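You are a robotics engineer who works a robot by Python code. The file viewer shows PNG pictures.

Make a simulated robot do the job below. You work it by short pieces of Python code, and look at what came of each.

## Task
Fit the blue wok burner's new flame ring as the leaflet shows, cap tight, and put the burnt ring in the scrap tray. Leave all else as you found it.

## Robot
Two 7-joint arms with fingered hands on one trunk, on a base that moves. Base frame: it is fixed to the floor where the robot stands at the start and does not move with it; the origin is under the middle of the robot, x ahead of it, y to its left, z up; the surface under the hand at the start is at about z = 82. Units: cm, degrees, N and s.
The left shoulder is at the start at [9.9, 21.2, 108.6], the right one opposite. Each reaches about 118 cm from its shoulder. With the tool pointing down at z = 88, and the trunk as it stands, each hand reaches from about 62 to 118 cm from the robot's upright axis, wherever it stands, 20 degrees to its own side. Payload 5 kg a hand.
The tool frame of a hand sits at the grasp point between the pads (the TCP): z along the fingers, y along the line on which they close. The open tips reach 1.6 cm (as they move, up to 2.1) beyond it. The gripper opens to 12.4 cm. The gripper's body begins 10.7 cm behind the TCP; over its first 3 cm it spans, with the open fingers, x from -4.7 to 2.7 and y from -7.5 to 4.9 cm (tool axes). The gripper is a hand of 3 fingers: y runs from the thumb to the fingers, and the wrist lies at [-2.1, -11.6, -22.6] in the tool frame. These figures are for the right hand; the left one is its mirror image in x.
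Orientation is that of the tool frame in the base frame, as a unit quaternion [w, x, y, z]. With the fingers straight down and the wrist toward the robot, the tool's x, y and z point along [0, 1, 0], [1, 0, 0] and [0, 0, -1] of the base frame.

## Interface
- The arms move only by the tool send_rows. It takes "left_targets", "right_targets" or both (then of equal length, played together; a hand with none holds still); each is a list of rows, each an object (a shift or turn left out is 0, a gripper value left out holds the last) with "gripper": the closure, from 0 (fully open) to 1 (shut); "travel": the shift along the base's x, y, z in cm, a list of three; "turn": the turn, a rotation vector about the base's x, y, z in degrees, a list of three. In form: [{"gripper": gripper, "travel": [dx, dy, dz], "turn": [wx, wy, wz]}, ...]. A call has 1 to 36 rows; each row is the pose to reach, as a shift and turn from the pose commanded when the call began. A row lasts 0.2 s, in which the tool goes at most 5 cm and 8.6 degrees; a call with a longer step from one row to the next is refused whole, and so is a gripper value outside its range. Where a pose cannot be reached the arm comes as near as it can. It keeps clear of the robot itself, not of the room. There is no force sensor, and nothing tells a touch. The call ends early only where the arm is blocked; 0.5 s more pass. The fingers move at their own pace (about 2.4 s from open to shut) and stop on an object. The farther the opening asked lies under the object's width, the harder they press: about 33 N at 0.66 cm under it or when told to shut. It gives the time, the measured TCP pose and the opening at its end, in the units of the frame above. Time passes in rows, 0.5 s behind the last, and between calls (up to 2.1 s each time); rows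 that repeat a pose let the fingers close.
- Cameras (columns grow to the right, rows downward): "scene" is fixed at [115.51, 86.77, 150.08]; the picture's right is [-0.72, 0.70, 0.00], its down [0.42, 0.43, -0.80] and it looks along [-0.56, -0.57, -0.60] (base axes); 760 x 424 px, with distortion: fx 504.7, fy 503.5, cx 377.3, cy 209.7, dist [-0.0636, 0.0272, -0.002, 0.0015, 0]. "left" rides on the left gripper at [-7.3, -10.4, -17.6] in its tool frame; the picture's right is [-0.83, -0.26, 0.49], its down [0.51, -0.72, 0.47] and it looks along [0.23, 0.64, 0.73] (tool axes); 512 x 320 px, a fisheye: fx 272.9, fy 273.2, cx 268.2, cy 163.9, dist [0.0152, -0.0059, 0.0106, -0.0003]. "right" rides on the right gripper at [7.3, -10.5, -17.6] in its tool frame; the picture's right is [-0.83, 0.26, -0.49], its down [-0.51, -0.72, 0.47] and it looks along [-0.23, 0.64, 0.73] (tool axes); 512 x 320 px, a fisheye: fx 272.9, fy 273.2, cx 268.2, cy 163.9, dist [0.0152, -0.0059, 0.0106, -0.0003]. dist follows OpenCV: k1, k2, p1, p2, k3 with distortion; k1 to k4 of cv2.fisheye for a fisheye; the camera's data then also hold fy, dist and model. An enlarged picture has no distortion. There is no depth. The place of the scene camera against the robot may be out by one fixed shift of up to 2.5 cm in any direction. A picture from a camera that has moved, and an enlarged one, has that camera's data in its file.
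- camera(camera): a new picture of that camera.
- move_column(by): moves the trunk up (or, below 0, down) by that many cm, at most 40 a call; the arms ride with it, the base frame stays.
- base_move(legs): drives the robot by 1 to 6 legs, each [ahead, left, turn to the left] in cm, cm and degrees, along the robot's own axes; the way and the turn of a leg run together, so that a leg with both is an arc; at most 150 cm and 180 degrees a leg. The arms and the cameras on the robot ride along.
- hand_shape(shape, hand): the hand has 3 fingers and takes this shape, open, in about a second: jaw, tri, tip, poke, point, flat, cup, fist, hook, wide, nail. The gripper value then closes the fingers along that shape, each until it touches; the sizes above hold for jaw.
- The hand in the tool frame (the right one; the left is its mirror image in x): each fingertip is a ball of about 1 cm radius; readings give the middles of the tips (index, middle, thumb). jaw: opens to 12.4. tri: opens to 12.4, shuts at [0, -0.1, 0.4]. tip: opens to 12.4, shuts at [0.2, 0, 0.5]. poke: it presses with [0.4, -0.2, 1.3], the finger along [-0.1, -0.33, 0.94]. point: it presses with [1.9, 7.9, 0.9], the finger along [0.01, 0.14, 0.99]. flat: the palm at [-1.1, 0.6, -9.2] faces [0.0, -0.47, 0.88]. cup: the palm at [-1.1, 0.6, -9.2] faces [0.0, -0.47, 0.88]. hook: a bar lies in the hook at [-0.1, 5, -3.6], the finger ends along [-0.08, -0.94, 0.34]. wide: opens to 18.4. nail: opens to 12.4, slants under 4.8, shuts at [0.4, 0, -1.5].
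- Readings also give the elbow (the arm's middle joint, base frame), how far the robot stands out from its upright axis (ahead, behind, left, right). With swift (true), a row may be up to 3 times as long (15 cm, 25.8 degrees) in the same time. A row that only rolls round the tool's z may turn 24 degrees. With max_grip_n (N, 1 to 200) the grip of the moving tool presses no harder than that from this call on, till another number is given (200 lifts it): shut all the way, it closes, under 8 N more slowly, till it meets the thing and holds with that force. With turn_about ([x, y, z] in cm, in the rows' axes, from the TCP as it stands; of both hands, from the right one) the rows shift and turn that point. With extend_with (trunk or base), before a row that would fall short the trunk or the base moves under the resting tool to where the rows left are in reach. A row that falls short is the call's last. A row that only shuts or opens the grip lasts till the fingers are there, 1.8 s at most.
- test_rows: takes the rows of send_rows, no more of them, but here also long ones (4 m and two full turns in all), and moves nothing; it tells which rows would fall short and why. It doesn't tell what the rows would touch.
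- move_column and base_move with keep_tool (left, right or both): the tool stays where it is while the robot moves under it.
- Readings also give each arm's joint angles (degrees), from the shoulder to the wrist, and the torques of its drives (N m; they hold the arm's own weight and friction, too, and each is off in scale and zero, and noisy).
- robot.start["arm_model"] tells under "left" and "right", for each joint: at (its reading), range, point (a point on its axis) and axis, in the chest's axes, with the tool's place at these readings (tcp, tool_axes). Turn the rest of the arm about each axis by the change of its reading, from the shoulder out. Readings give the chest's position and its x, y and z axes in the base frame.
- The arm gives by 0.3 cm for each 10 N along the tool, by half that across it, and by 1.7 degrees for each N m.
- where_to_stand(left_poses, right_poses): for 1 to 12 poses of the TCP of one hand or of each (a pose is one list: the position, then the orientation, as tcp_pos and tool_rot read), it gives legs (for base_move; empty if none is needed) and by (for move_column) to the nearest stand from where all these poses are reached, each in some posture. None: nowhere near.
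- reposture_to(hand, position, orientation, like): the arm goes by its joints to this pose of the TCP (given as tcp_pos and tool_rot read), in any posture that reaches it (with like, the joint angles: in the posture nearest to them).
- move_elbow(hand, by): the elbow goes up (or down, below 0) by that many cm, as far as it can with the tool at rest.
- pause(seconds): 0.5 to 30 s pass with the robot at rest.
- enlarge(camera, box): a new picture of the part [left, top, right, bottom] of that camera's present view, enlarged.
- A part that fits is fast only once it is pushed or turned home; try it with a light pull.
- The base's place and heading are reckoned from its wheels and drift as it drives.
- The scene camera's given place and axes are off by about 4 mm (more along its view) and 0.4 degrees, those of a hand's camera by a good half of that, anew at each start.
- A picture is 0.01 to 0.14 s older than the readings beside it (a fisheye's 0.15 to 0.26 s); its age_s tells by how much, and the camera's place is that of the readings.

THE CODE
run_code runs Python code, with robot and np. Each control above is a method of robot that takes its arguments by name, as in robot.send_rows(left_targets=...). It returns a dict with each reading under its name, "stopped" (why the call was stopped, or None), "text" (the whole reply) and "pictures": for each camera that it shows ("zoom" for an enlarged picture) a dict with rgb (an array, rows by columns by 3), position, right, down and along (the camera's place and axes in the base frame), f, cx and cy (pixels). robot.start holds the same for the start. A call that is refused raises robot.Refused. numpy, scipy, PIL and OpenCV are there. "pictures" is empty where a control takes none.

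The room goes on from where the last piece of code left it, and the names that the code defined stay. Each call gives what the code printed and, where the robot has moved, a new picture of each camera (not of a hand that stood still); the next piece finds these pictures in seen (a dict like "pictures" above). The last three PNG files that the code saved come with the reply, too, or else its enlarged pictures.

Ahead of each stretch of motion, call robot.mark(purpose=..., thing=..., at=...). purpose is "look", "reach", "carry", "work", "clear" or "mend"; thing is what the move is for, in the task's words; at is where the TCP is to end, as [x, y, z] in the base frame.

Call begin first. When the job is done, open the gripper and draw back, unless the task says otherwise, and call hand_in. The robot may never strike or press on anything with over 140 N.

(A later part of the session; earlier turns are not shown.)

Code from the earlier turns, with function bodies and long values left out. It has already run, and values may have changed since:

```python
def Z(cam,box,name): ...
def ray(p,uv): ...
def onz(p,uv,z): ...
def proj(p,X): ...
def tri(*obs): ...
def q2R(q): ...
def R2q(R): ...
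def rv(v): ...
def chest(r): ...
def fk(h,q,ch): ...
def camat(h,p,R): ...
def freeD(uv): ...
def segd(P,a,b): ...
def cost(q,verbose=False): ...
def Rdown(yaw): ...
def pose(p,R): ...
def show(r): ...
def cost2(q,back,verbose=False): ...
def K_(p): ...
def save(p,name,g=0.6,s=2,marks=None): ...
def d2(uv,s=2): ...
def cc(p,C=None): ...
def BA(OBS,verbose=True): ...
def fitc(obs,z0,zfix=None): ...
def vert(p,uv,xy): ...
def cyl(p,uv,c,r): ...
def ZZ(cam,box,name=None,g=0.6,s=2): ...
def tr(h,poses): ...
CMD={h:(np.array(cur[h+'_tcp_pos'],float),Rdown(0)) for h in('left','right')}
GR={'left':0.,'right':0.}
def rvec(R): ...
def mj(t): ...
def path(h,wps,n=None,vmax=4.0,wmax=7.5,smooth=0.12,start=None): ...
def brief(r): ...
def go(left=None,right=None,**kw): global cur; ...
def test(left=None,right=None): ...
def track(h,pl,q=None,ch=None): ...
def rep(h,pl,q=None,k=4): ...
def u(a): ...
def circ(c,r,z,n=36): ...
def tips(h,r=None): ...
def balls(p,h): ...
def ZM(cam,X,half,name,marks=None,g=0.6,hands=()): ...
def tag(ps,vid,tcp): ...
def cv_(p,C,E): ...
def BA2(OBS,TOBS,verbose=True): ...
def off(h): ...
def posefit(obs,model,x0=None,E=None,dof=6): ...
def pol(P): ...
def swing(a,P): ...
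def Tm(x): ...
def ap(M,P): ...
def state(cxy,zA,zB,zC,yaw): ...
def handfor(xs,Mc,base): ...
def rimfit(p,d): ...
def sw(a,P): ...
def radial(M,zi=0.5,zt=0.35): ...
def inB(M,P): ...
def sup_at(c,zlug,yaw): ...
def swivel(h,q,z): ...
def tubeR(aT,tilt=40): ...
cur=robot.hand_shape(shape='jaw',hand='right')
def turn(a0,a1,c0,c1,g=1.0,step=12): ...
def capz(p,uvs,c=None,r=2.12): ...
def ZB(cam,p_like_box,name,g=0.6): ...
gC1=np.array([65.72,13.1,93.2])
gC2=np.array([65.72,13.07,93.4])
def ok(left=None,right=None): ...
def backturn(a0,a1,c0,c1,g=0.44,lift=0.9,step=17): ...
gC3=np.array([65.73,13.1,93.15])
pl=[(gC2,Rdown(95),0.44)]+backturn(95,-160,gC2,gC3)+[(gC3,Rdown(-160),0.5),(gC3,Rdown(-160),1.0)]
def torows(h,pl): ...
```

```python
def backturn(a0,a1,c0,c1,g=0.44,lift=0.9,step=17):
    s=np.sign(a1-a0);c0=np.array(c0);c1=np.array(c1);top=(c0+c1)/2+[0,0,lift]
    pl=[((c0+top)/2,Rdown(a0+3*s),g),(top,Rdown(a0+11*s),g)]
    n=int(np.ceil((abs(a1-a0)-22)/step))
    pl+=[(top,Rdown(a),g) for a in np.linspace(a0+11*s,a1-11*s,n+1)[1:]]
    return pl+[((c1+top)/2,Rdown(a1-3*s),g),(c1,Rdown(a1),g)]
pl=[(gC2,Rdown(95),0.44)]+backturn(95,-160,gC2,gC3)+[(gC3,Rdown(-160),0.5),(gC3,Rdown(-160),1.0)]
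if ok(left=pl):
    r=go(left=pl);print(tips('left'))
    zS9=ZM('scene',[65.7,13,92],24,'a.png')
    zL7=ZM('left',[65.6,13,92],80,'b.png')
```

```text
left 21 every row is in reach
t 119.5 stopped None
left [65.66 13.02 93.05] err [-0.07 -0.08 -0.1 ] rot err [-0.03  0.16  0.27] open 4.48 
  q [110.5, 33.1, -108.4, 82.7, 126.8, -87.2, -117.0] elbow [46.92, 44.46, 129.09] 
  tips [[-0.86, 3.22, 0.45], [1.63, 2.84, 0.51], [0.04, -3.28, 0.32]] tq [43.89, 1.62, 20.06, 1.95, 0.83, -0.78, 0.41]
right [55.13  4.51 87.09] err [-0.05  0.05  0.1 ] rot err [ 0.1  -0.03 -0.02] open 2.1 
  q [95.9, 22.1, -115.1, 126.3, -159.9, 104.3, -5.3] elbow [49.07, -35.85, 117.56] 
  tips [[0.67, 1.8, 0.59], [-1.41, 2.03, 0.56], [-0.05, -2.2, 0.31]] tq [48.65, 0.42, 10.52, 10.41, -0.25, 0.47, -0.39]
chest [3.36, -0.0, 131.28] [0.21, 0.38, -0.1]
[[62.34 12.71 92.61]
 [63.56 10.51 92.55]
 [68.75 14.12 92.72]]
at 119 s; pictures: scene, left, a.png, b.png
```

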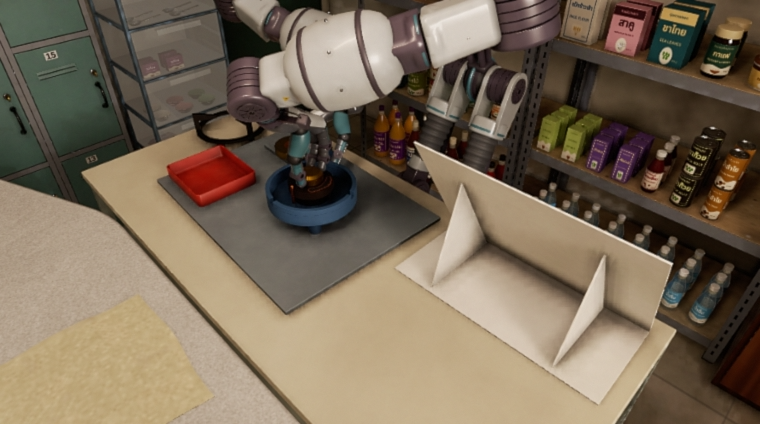

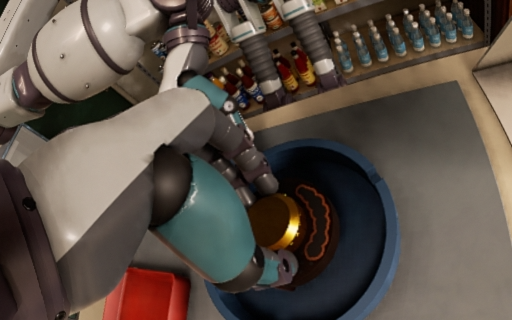

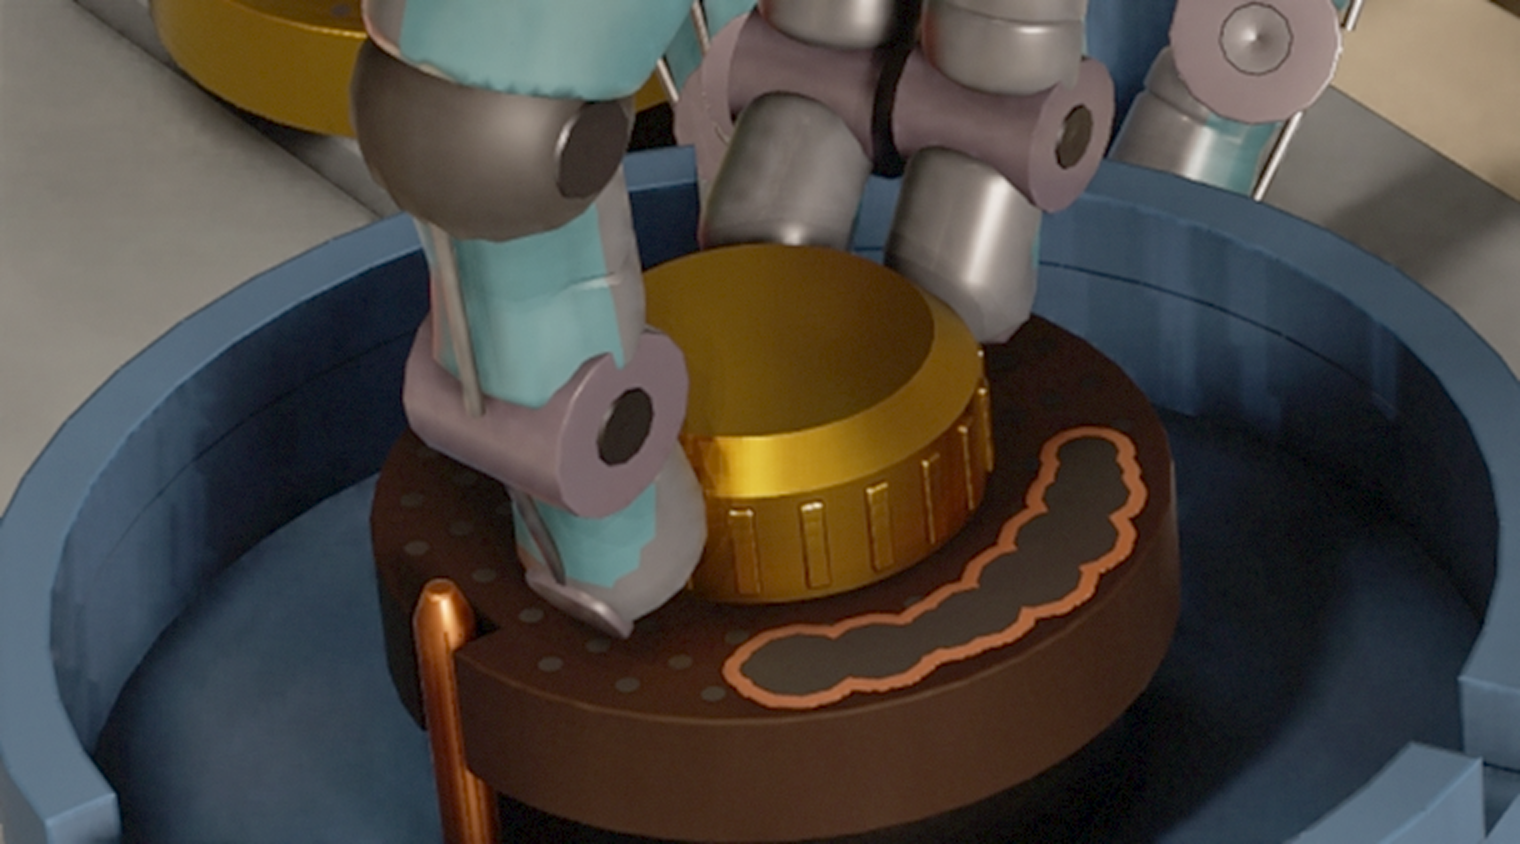

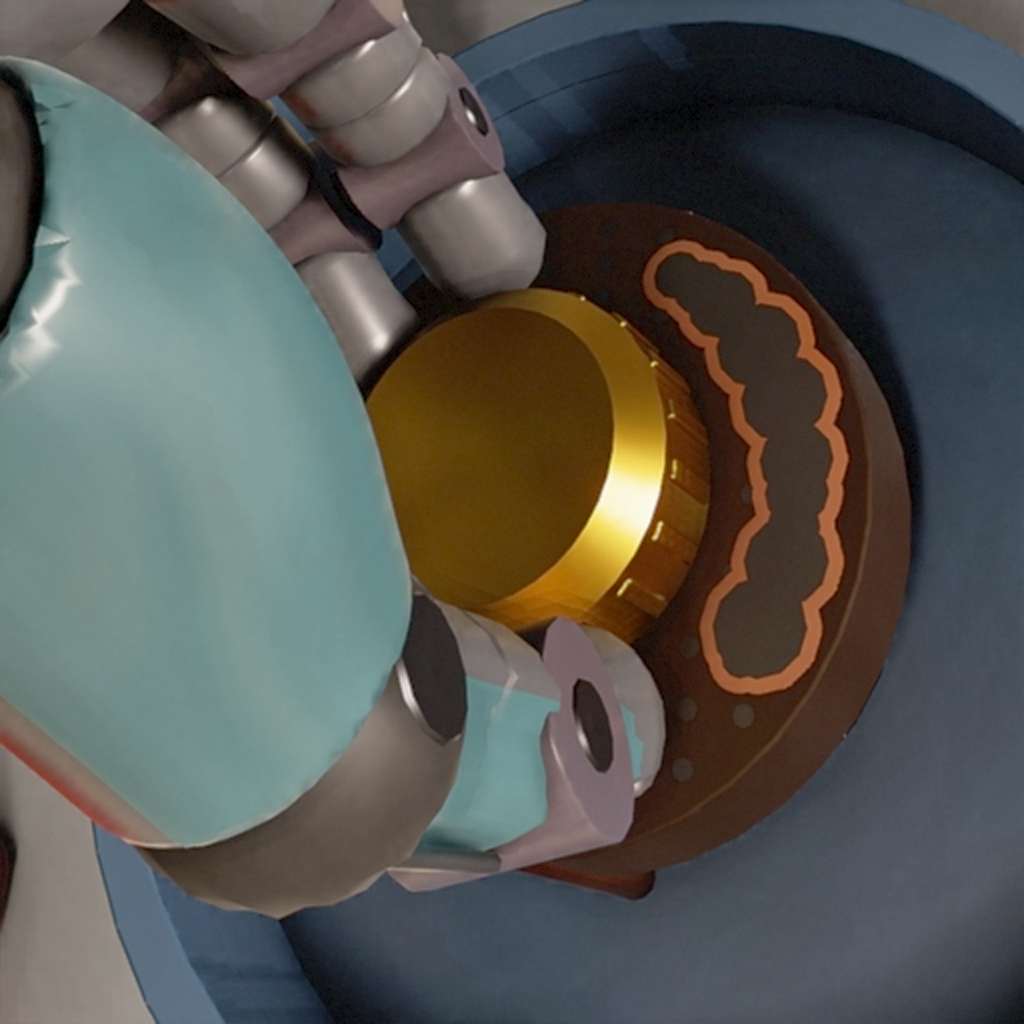

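```python
gC4=np.array([65.72,13.08,93.5])
pl=turn(-160,-30,gC3,gC4,step=11)
robot.mark(purpose='work',thing='cap',at=gC4.tolist())
if ok(left=pl):
    r=go(left=pl)
    zS9=ZM('scene',[65.7,13,92],24,'a.png')
    zR6=ZM('right',[65.6,13,92],45,'c.png',g=0.45)
```

```text
left 15 every row is in reach
t 122.9 stopped None
left [65.72 13.   93.31] err [ 0.   -0.08 -0.19] rot err [-0.02  0.26 -0.16] open 3.78 
  q [115.7, 52.2, -115.7, 118.0, 51.1, -42.9, 54.7] elbow [37.35, 57.2, 131.91] 
  tips [[-0.92, 3.13, 0.53], [1.56, 2.79, 0.45], [0.03, -3.23, 0.46]] tq [36.22, -1.18, 23.02, 4.57, -1.5, 1.95, 0.35]
right [55.11  4.5  87.09] err [-0.07  0.04  0.1 ] rot err [ 0.06 -0.04  0.08] open 2.03 
  q [96.0, 22.2, -115.1, 126.4, -159.8, 104.4, -5.3] elbow [49.07, -35.85, 117.56] 
  tips [[0.67, 1.8, 0.59], [-1.41, 2.03, 0.56], [-0.05, -2.2, 0.31]] tq [47.61, -1.02, 9.67, 9.57, -0.25, 0.4, -0.36]
chest [3.37, 0.02, 131.24] [0.21, 0.38, -0.1]
at 123 s; pictures: scene, left, a.png, c.png
```

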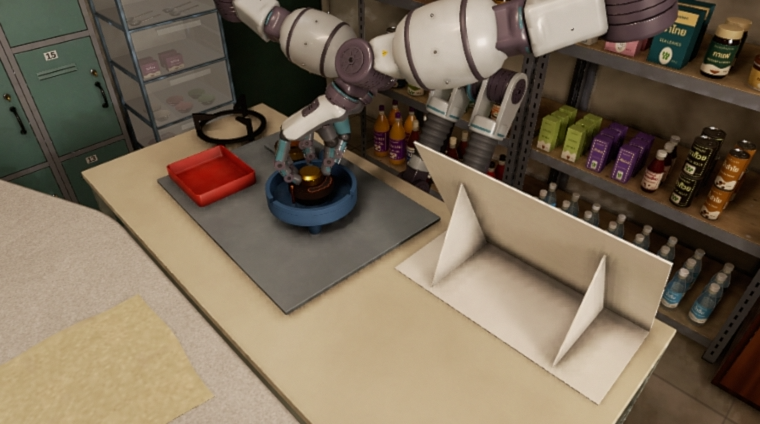

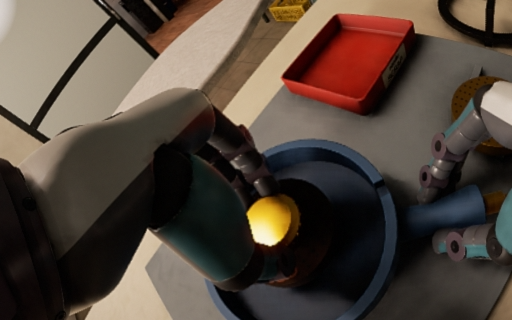

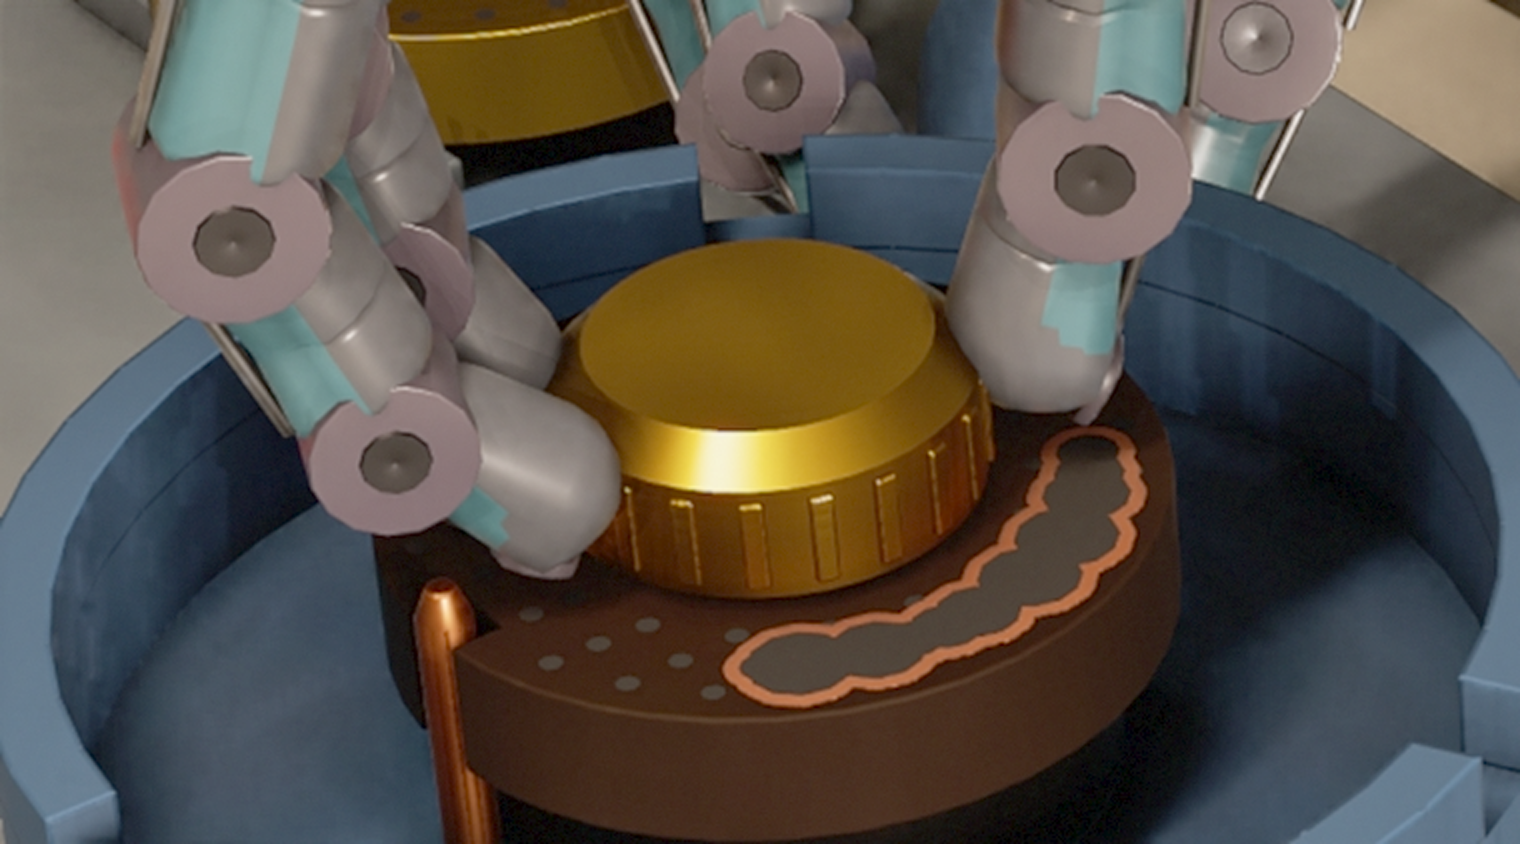

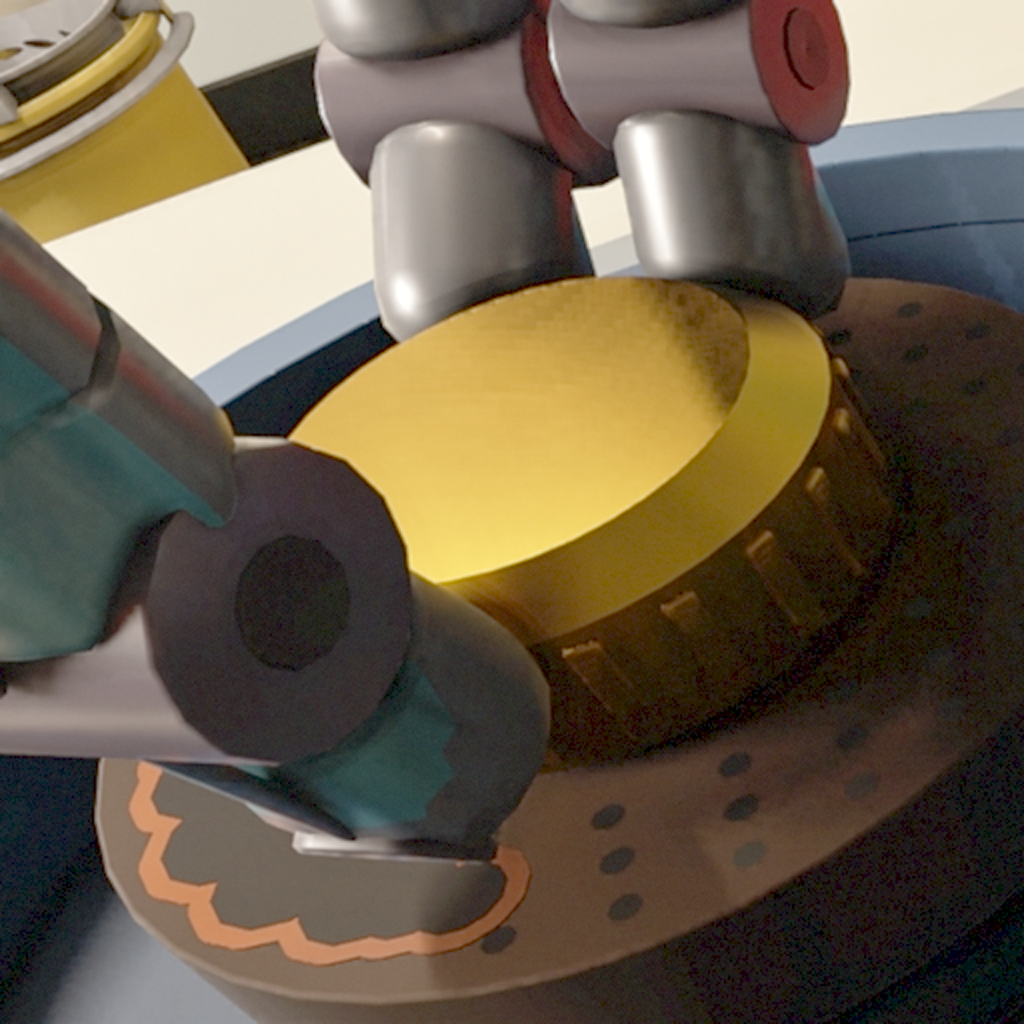

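```python
gC5=np.array([65.72,13.07,93.7])
pl=turn(-30,95,gC4,gC5,step=11)
robot.mark(purpose='work',thing='cap',at=gC5.tolist())
if ok(left=pl):
    r=go(left=pl)
    zS9=ZM('scene',[65.7,13,92],24,'a.png')
    zR6=ZM('right',[65.6,13,92],45,'c.png',g=0.45)
```

```text
left 15 every row is in reach
t 126.2 stopped None
left [65.64 12.96 93.46] err [-0.08 -0.11 -0.24] rot err [-0.34 -0.01 -0.41] open 3.78 
  q [114.8, 26.9, -112.9, 101.1, 82.5, -104.7, 168.7] elbow [49.2, 39.81, 132.46] 
  tips [[-0.92, 3.13, 0.53], [1.61, 2.88, 0.49], [0.01, -3.26, 0.29]] tq [45.1, 0.54, 21.22, 1.72, -1.35, -1.49, 0.43]
right [55.1   4.49 87.08] err [-0.08  0.03  0.09] rot err [ 0.06 -0.04  0.08] open 2.05 
  q [96.1, 22.2, -115.0, 126.5, -159.7, 104.6, -5.3] elbow [48.99, -36.12, 117.26] 
  tips [[0.67, 1.8, 0.59], [-1.41, 2.03, 0.56], [-0.01, -2.32, 0.34]] tq [46.68, -0.64, 9.02, 9.77, -0.25, 0.36, -0.49]
chest [3.4, 0.06, 131.1] [0.21, 0.38, -0.1]
at 126 s; pictures: scene, left, a.png, c.png
```

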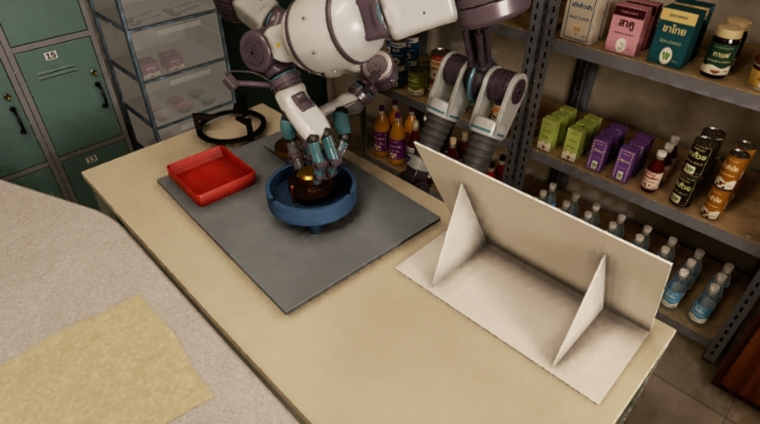

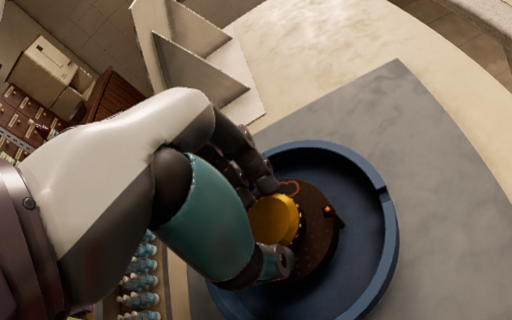

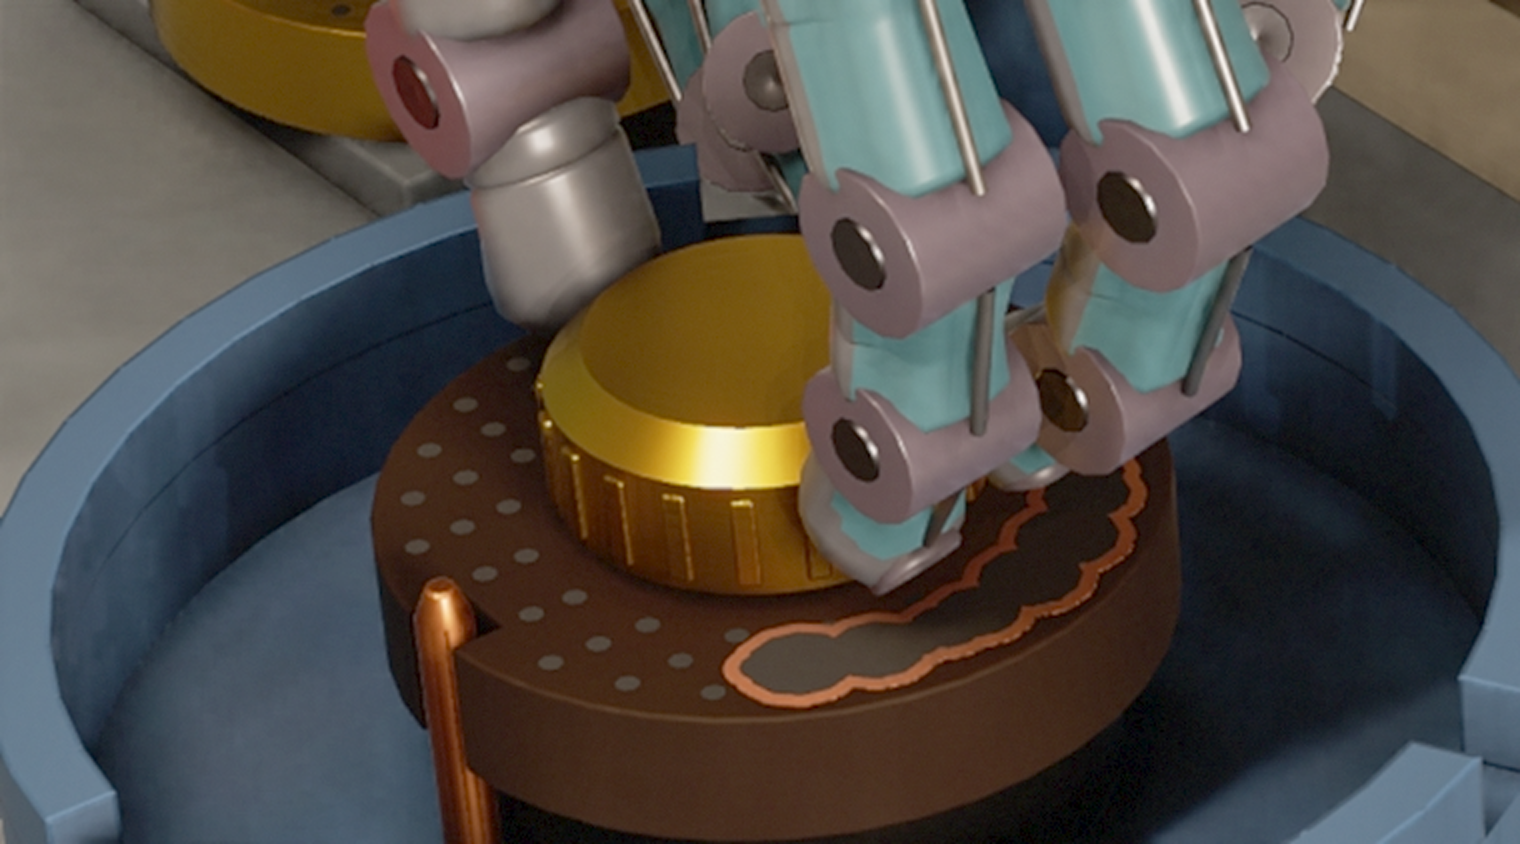

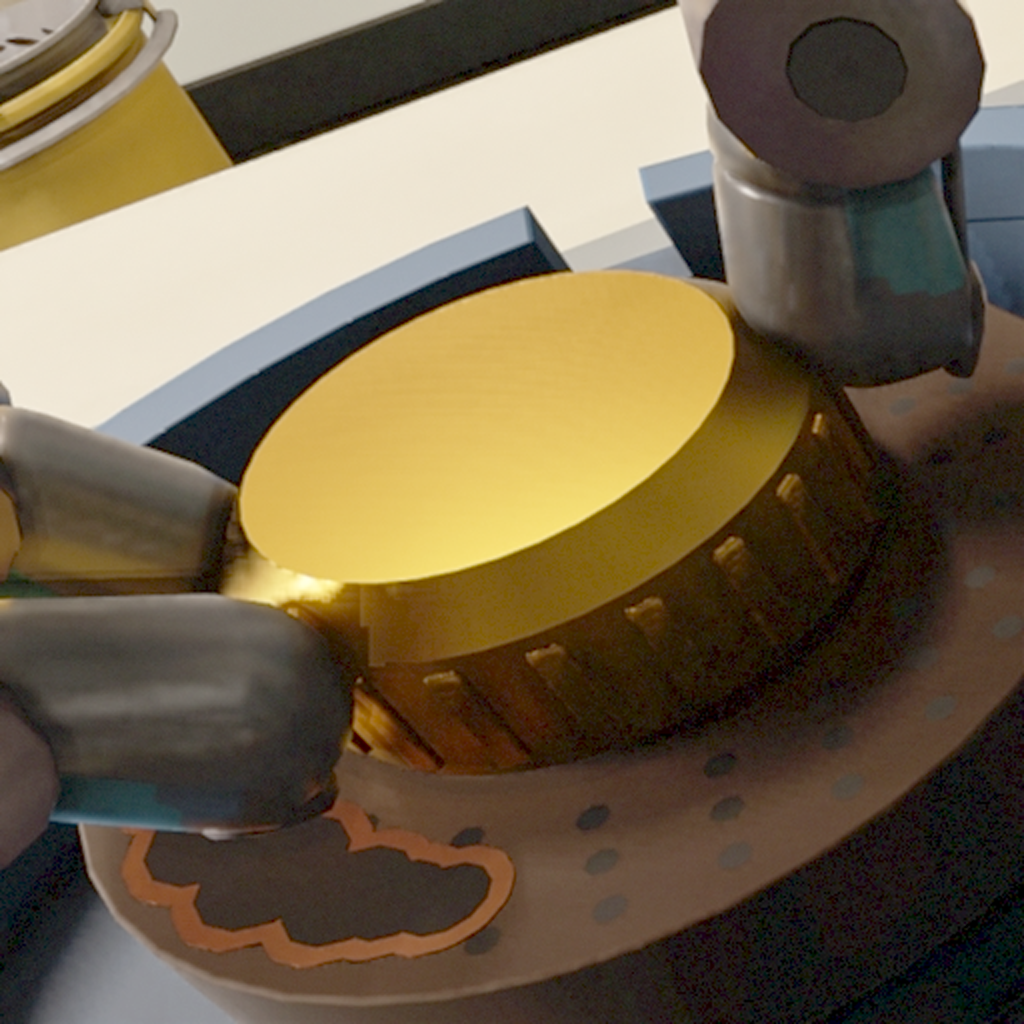

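```python
gC6=np.array([65.73,13.1,93.15]);gC7=np.array([65.72,13.08,93.45])
pl=[(gC5,Rdown(95),0.44)]+backturn(95,-160,gC5,gC6,lift=0.7)+[(gC6,Rdown(-160),0.5),(gC6,Rdown(-160),1.0)]
robot.mark(purpose='reach',thing='cap',at=gC6.tolist())
if ok(left=pl):
    r=go(left=pl)
    assert 3.5<cur['left_opening']<5.2
    robot.mark(purpose='work',thing='cap',at=gC7.tolist())
    pl=turn(-160,-40,gC6,gC7,step=11)
    r=go(left=pl)
    zS9=ZM('scene',[65.7,13,92],24,'a.png')
```

```text
left 21 every row is in reach
t 134.2 stopped None
left [65.64 13.   93.08] err [-0.09 -0.1  -0.07] rot err [-0.09  0.07  0.11] open 4.09 
  q [110.7, 33.0, -109.0, 82.6, 127.2, -86.9, -117.5] elbow [46.79, 44.74, 129.68] 
  tips [[-0.92, 3.13, 0.53], [1.57, 2.9, 0.42], [0.01, -3.26, 0.29]] tq [45.49, 2.22, 19.32, 1.32, 0.3, -0.41, 0.33]
right [55.08  4.48 87.06] err [-0.1   0.02  0.07] rot err [ 0.23  0.02 -0.09] open 2.04 
  q [95.8, 22.1, -115.1, 126.2, -159.7, 104.3, -5.2] elbow [49.1, -36.03, 117.43] 
  tips [[1.03, 1.84, 0.51], [-1.64, 1.99, 0.41], [-0.01, -2.32, 0.34]] tq [48.9, -0.9, 10.69, 9.83, -0.69, 0.47, -0.51]
chest [3.43, -0.07, 131.24] [0.21, 0.38, -0.1]
t 137.4 stopped None
left [65.67 13.   93.15] err [-0.05 -0.08 -0.3 ] rot err [-0.15  0.06  0.16] open 3.87 
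  q [119.7, 51.5, -120.8, 115.9, 59.2, -34.4, 41.3] elbow [37.4, 56.71, 133.89] 
  tips [[-0.84, 2.98, 0.44], [1.57, 2.74, 0.39], [0.01, -3.34, 0.33]] tq [40.71, -2.15, 26.2, 2.04, -1.18, 2.23, 0.46]
right [55.08  4.47 87.05] err [-0.1   0.01  0.06] rot err [ 0.1  -0.03 -0.02] open 2.03 
  q [95.9, 22.2, -115.0, 126.4, -159.7, 104.3, -5.2] elbow [49.1, -36.03, 117.43] 
  tips [[1.03, 1.84, 0.51], [-1.61, 2.06, 0.44], [-0.01, -2.32, 0.34]] tq [50.31, -1.61, 11.11, 11.05, -0.83, 0.38, -0.51]
chest [3.36, -0.02, 131.24] [0.21, 0.38, -0.1]
at 137 s; pictures: scene, left, a.png
```

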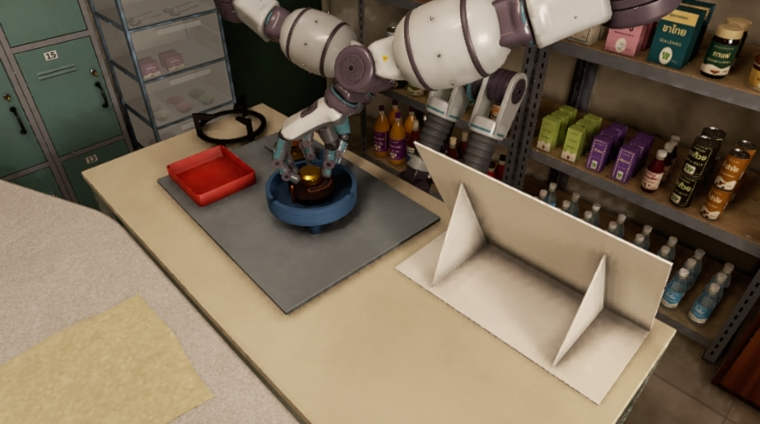

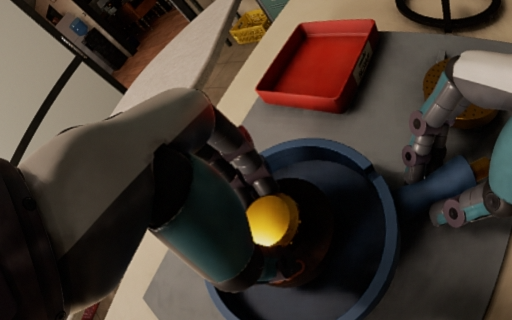

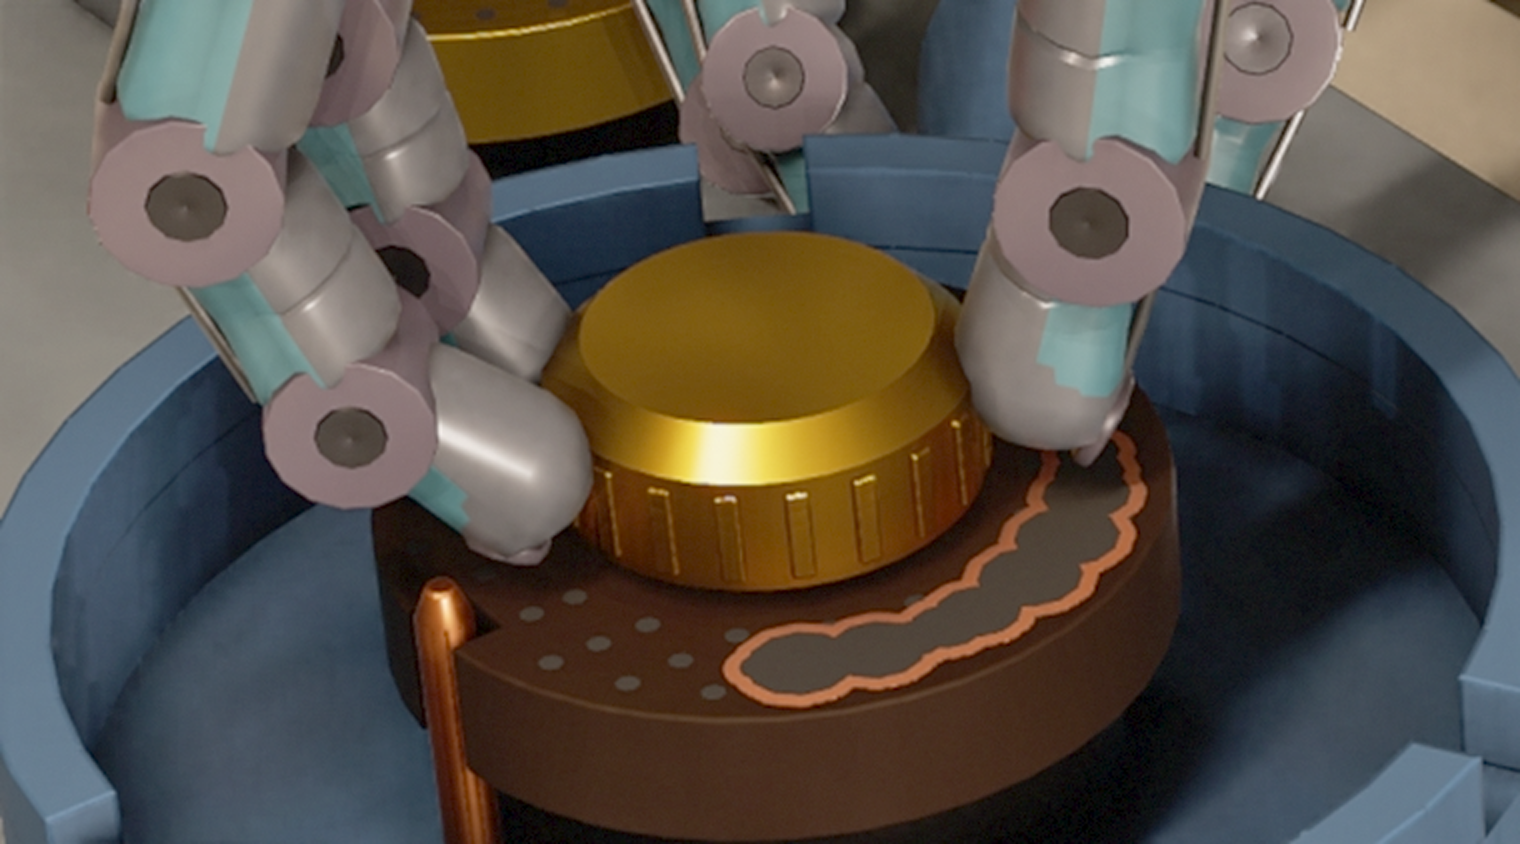

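```python
gC8=np.array([65.72,13.07,93.62])
pl=turn(-40,95,gC7,gC8,step=11)
robot.mark(purpose='work',thing='cap',at=gC8.tolist())
if ok(left=pl):
    r=go(left=pl)
    zS9=ZM('scene',[65.7,13,92],24,'a.png')
```

```text
left 16 every row is in reach
t 140.8 stopped None
left [65.7  13.02 93.34] err [-0.02 -0.05 -0.28] rot err [ 0.24 -0.33 -0.3 ] open 3.83 
  q [115.2, 26.2, -114.3, 101.0, 82.7, -103.9, 169.3] elbow [49.59, 39.33, 132.93] 
  tips [[-0.84, 2.98, 0.44], [1.64, 2.97, 0.39], [0.06, -3.35, 0.32]] tq [48.58, 1.2, 23.26, -1.06, -2.04, -1.08, 0.57]
right [55.12  4.51 87.07] err [-0.06  0.05  0.08] rot err [ 0.18 -0.04  0.15] open 2.08 
  q [96.0, 22.2, -115.2, 126.4, -159.9, 104.2, -5.3] elbow [48.85, -36.0, 117.57] 
  tips [[0.84, 1.77, 0.54], [-1.53, 2.05, 0.47], [-0.08, -2.19, 0.27]] tq [47.24, -0.51, 10.5, 10.9, 0.01, 0.25, -0.66]
chest [3.34, -0.01, 131.26] [0.21, 0.38, -0.1]
at 141 s; pictures: scene, left, a.png
```

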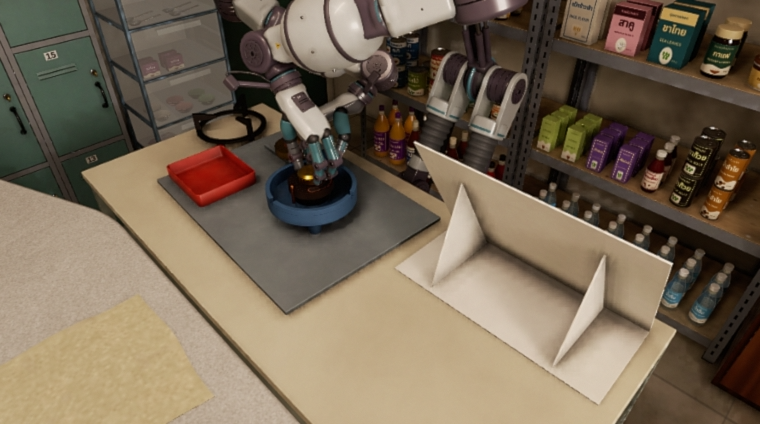

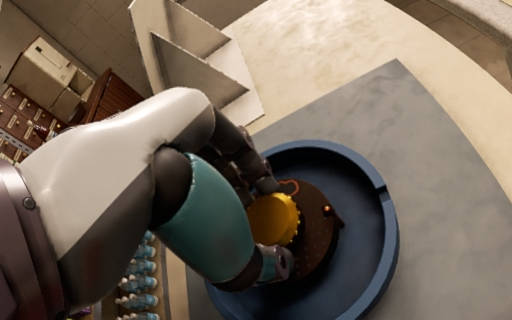

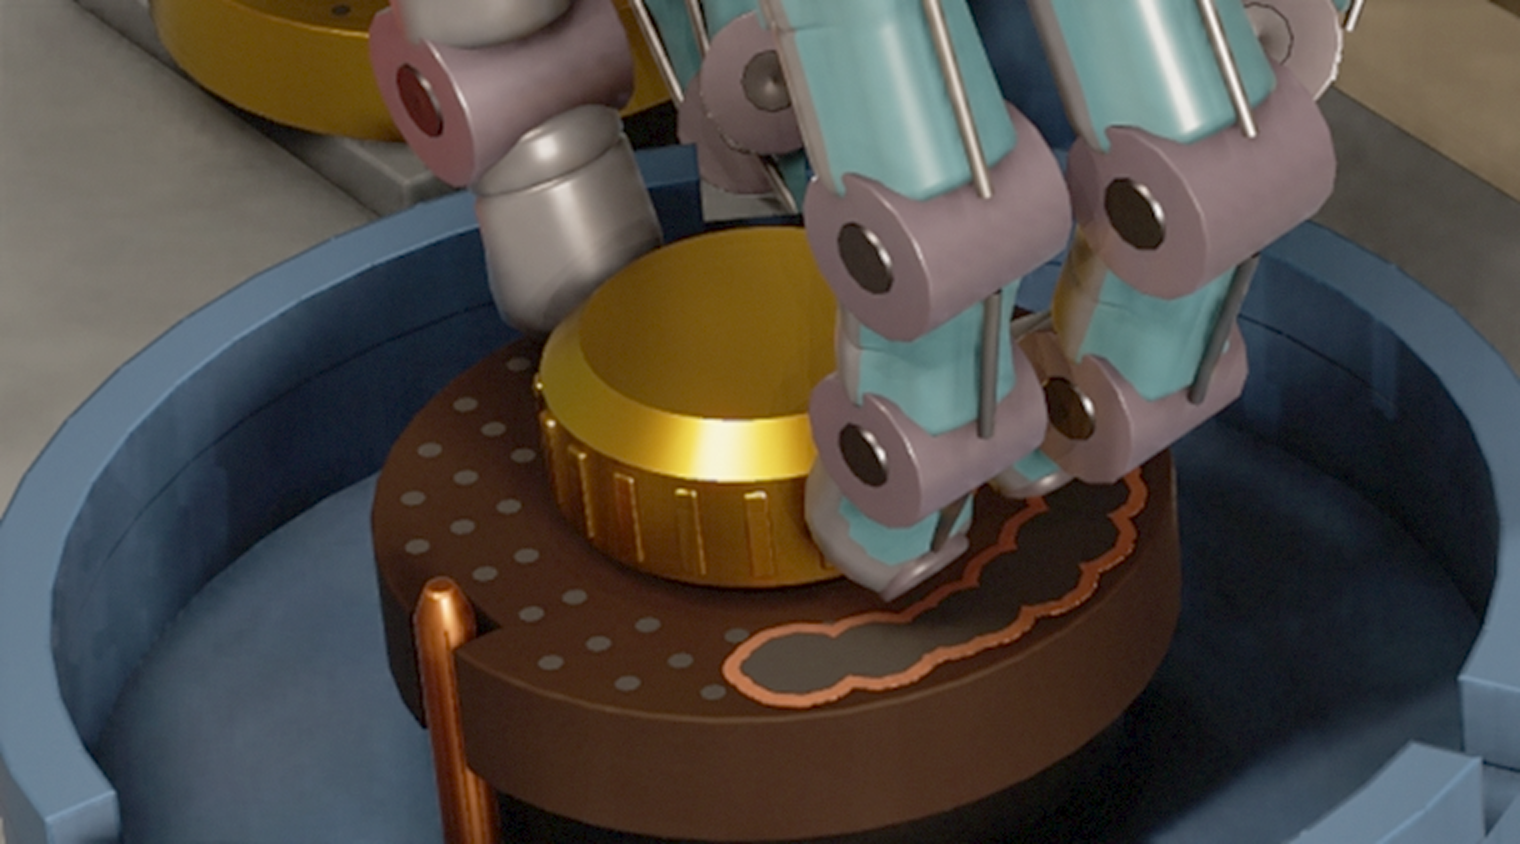

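```python
import inspect
print(CMD, GR)
p=robot.camera(camera='scene')
print(p['text'][:1500])
from PIL import Image
Image.fromarray(p['pictures']['scene']['rgb']).save('s.png')
z=ZM('scene',[65.7,13,92],24,'a.png')
```

```text
{'left': (array([65.72, 13.07, 93.62]), array([[-1.  , -0.09,  0.  ],
       [-0.09,  1.  ,  0.  ],
       [ 0.  ,  0.  , -1.  ]])), 'right': (array([55.18,  4.46, 86.99]), array([[ 0.64,  0.63,  0.45],
       [ 0.52, -0.78,  0.36],
       [ 0.57,  0.  , -0.82]]))} {'left': 1.0, 'right': 1.0}
taken
at 141 s; pictures: s.png, a.png
```

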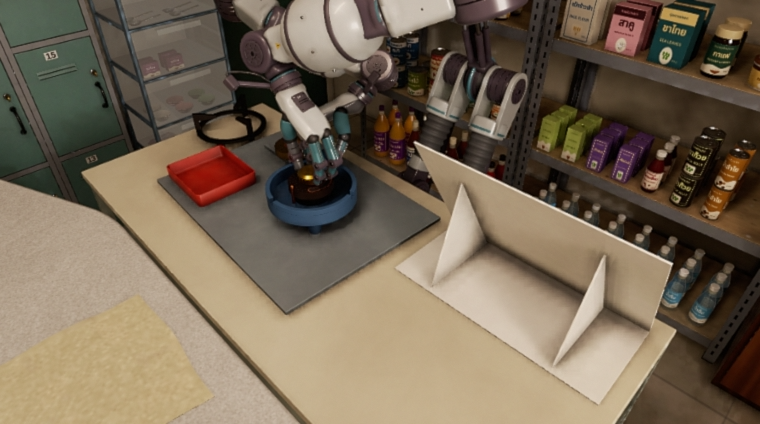

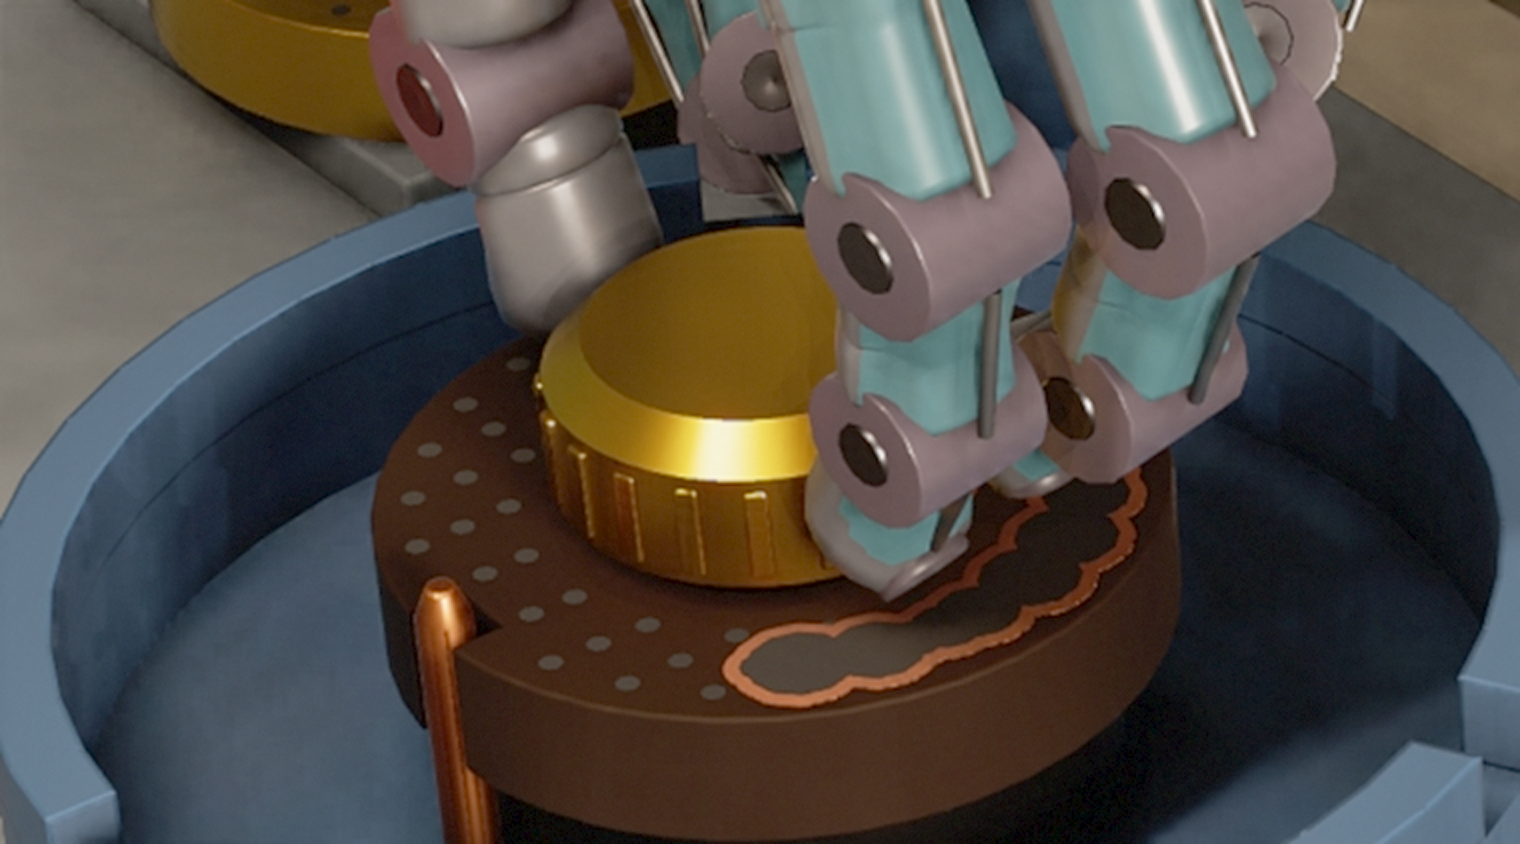

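```python
c0=np.array(CMD['left'][0]);c1=np.array([65.72,13.07,93.28]);c2=np.array([65.72,13.07,93.72])
pl=[(c0-[0,0,0.15],Rdown(95),0.44)]+backturn(95,-160,c0-[0,0,0.15],c1,lift=0.7)+[(c1,Rdown(-160),0.5),(c1,Rdown(-160),1.0)]
robot.mark(purpose='work',thing='brass cap',at=list(c2))
r=go(left=pl)
if not r.get('stopped'):
    r=go(left=turn(-160,95,c1,c2,step=11))
z=ZM('scene',[65.7,13,92],24,'a.png')
```

```text
t 147.4 stopped None
left [65.72 12.98 93.25] err [ 0.   -0.09 -0.03] rot err [ 0.03 -0.16 -0.05] open 4.53 
  q [111.5, 32.8, -109.9, 82.8, 127.6, -86.6, -117.8] elbow [47.03, 44.12, 129.74] 
  tips [[-0.89, 3.33, 0.5], [1.59, 3.05, 0.51], [0.03, -3.33, 0.25]] tq [43.37, 1.33, 19.7, 1.59, 0.77, -0.52, 0.4]
right [55.13  4.52 87.06] err [-0.05  0.06  0.07] rot err [ 0.18 -0.27 -0.01] open 2.11 
  q [95.9, 22.1, -115.1, 126.3, -159.9, 104.3, -5.2] elbow [48.87, -36.47, 117.62] 
  tips [[0.68, 1.77, 0.55], [-1.53, 2.05, 0.47], [-0.08, -2.19, 0.27]] tq [46.87, 0.3, 9.35, 10.87, -0.02, 0.4, -0.57]
chest [3.35, -0.03, 131.26] [0.21, 0.38, -0.1]
t 153.2 stopped None
left [65.67 12.97 93.46] err [-0.05 -0.1  -0.26] rot err [-0.22 -0.24 -0.3 ] open 3.9 
  q [115.6, 26.3, -114.4, 101.2, 83.0, -103.6, 169.3] elbow [49.52, 39.17, 132.93] 
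  tips [[-0.86, 3.21, 0.48], [1.49, 2.91, 0.46], [0.15, -3.12, 0.28]] tq [46.71, 1.23, 21.78, 1.06, -1.48, -1.8, 0.44]
right [55.15  4.53 87.07] err [-0.03  0.07  0.08] rot err [ 0.27 -0.08 -0.1 ] open 2.15 
  q [95.9, 22.1, -115.0, 126.3, -159.8, 104.4, -5.1] elbow [48.87, -36.47, 117.62] 
  tips [[0.68, 1.77, 0.55], [-1.53, 2.05, 0.47], [-0.08, -2.25, 0.25]] tq [45.72, -0.72, 8.96, 10.0, 0.13, 0.48, -0.69]
chest [3.38, -0.0, 131.26] [0.21, 0.38, -0.1]
at 153 s; pictures: scene, a.png
```

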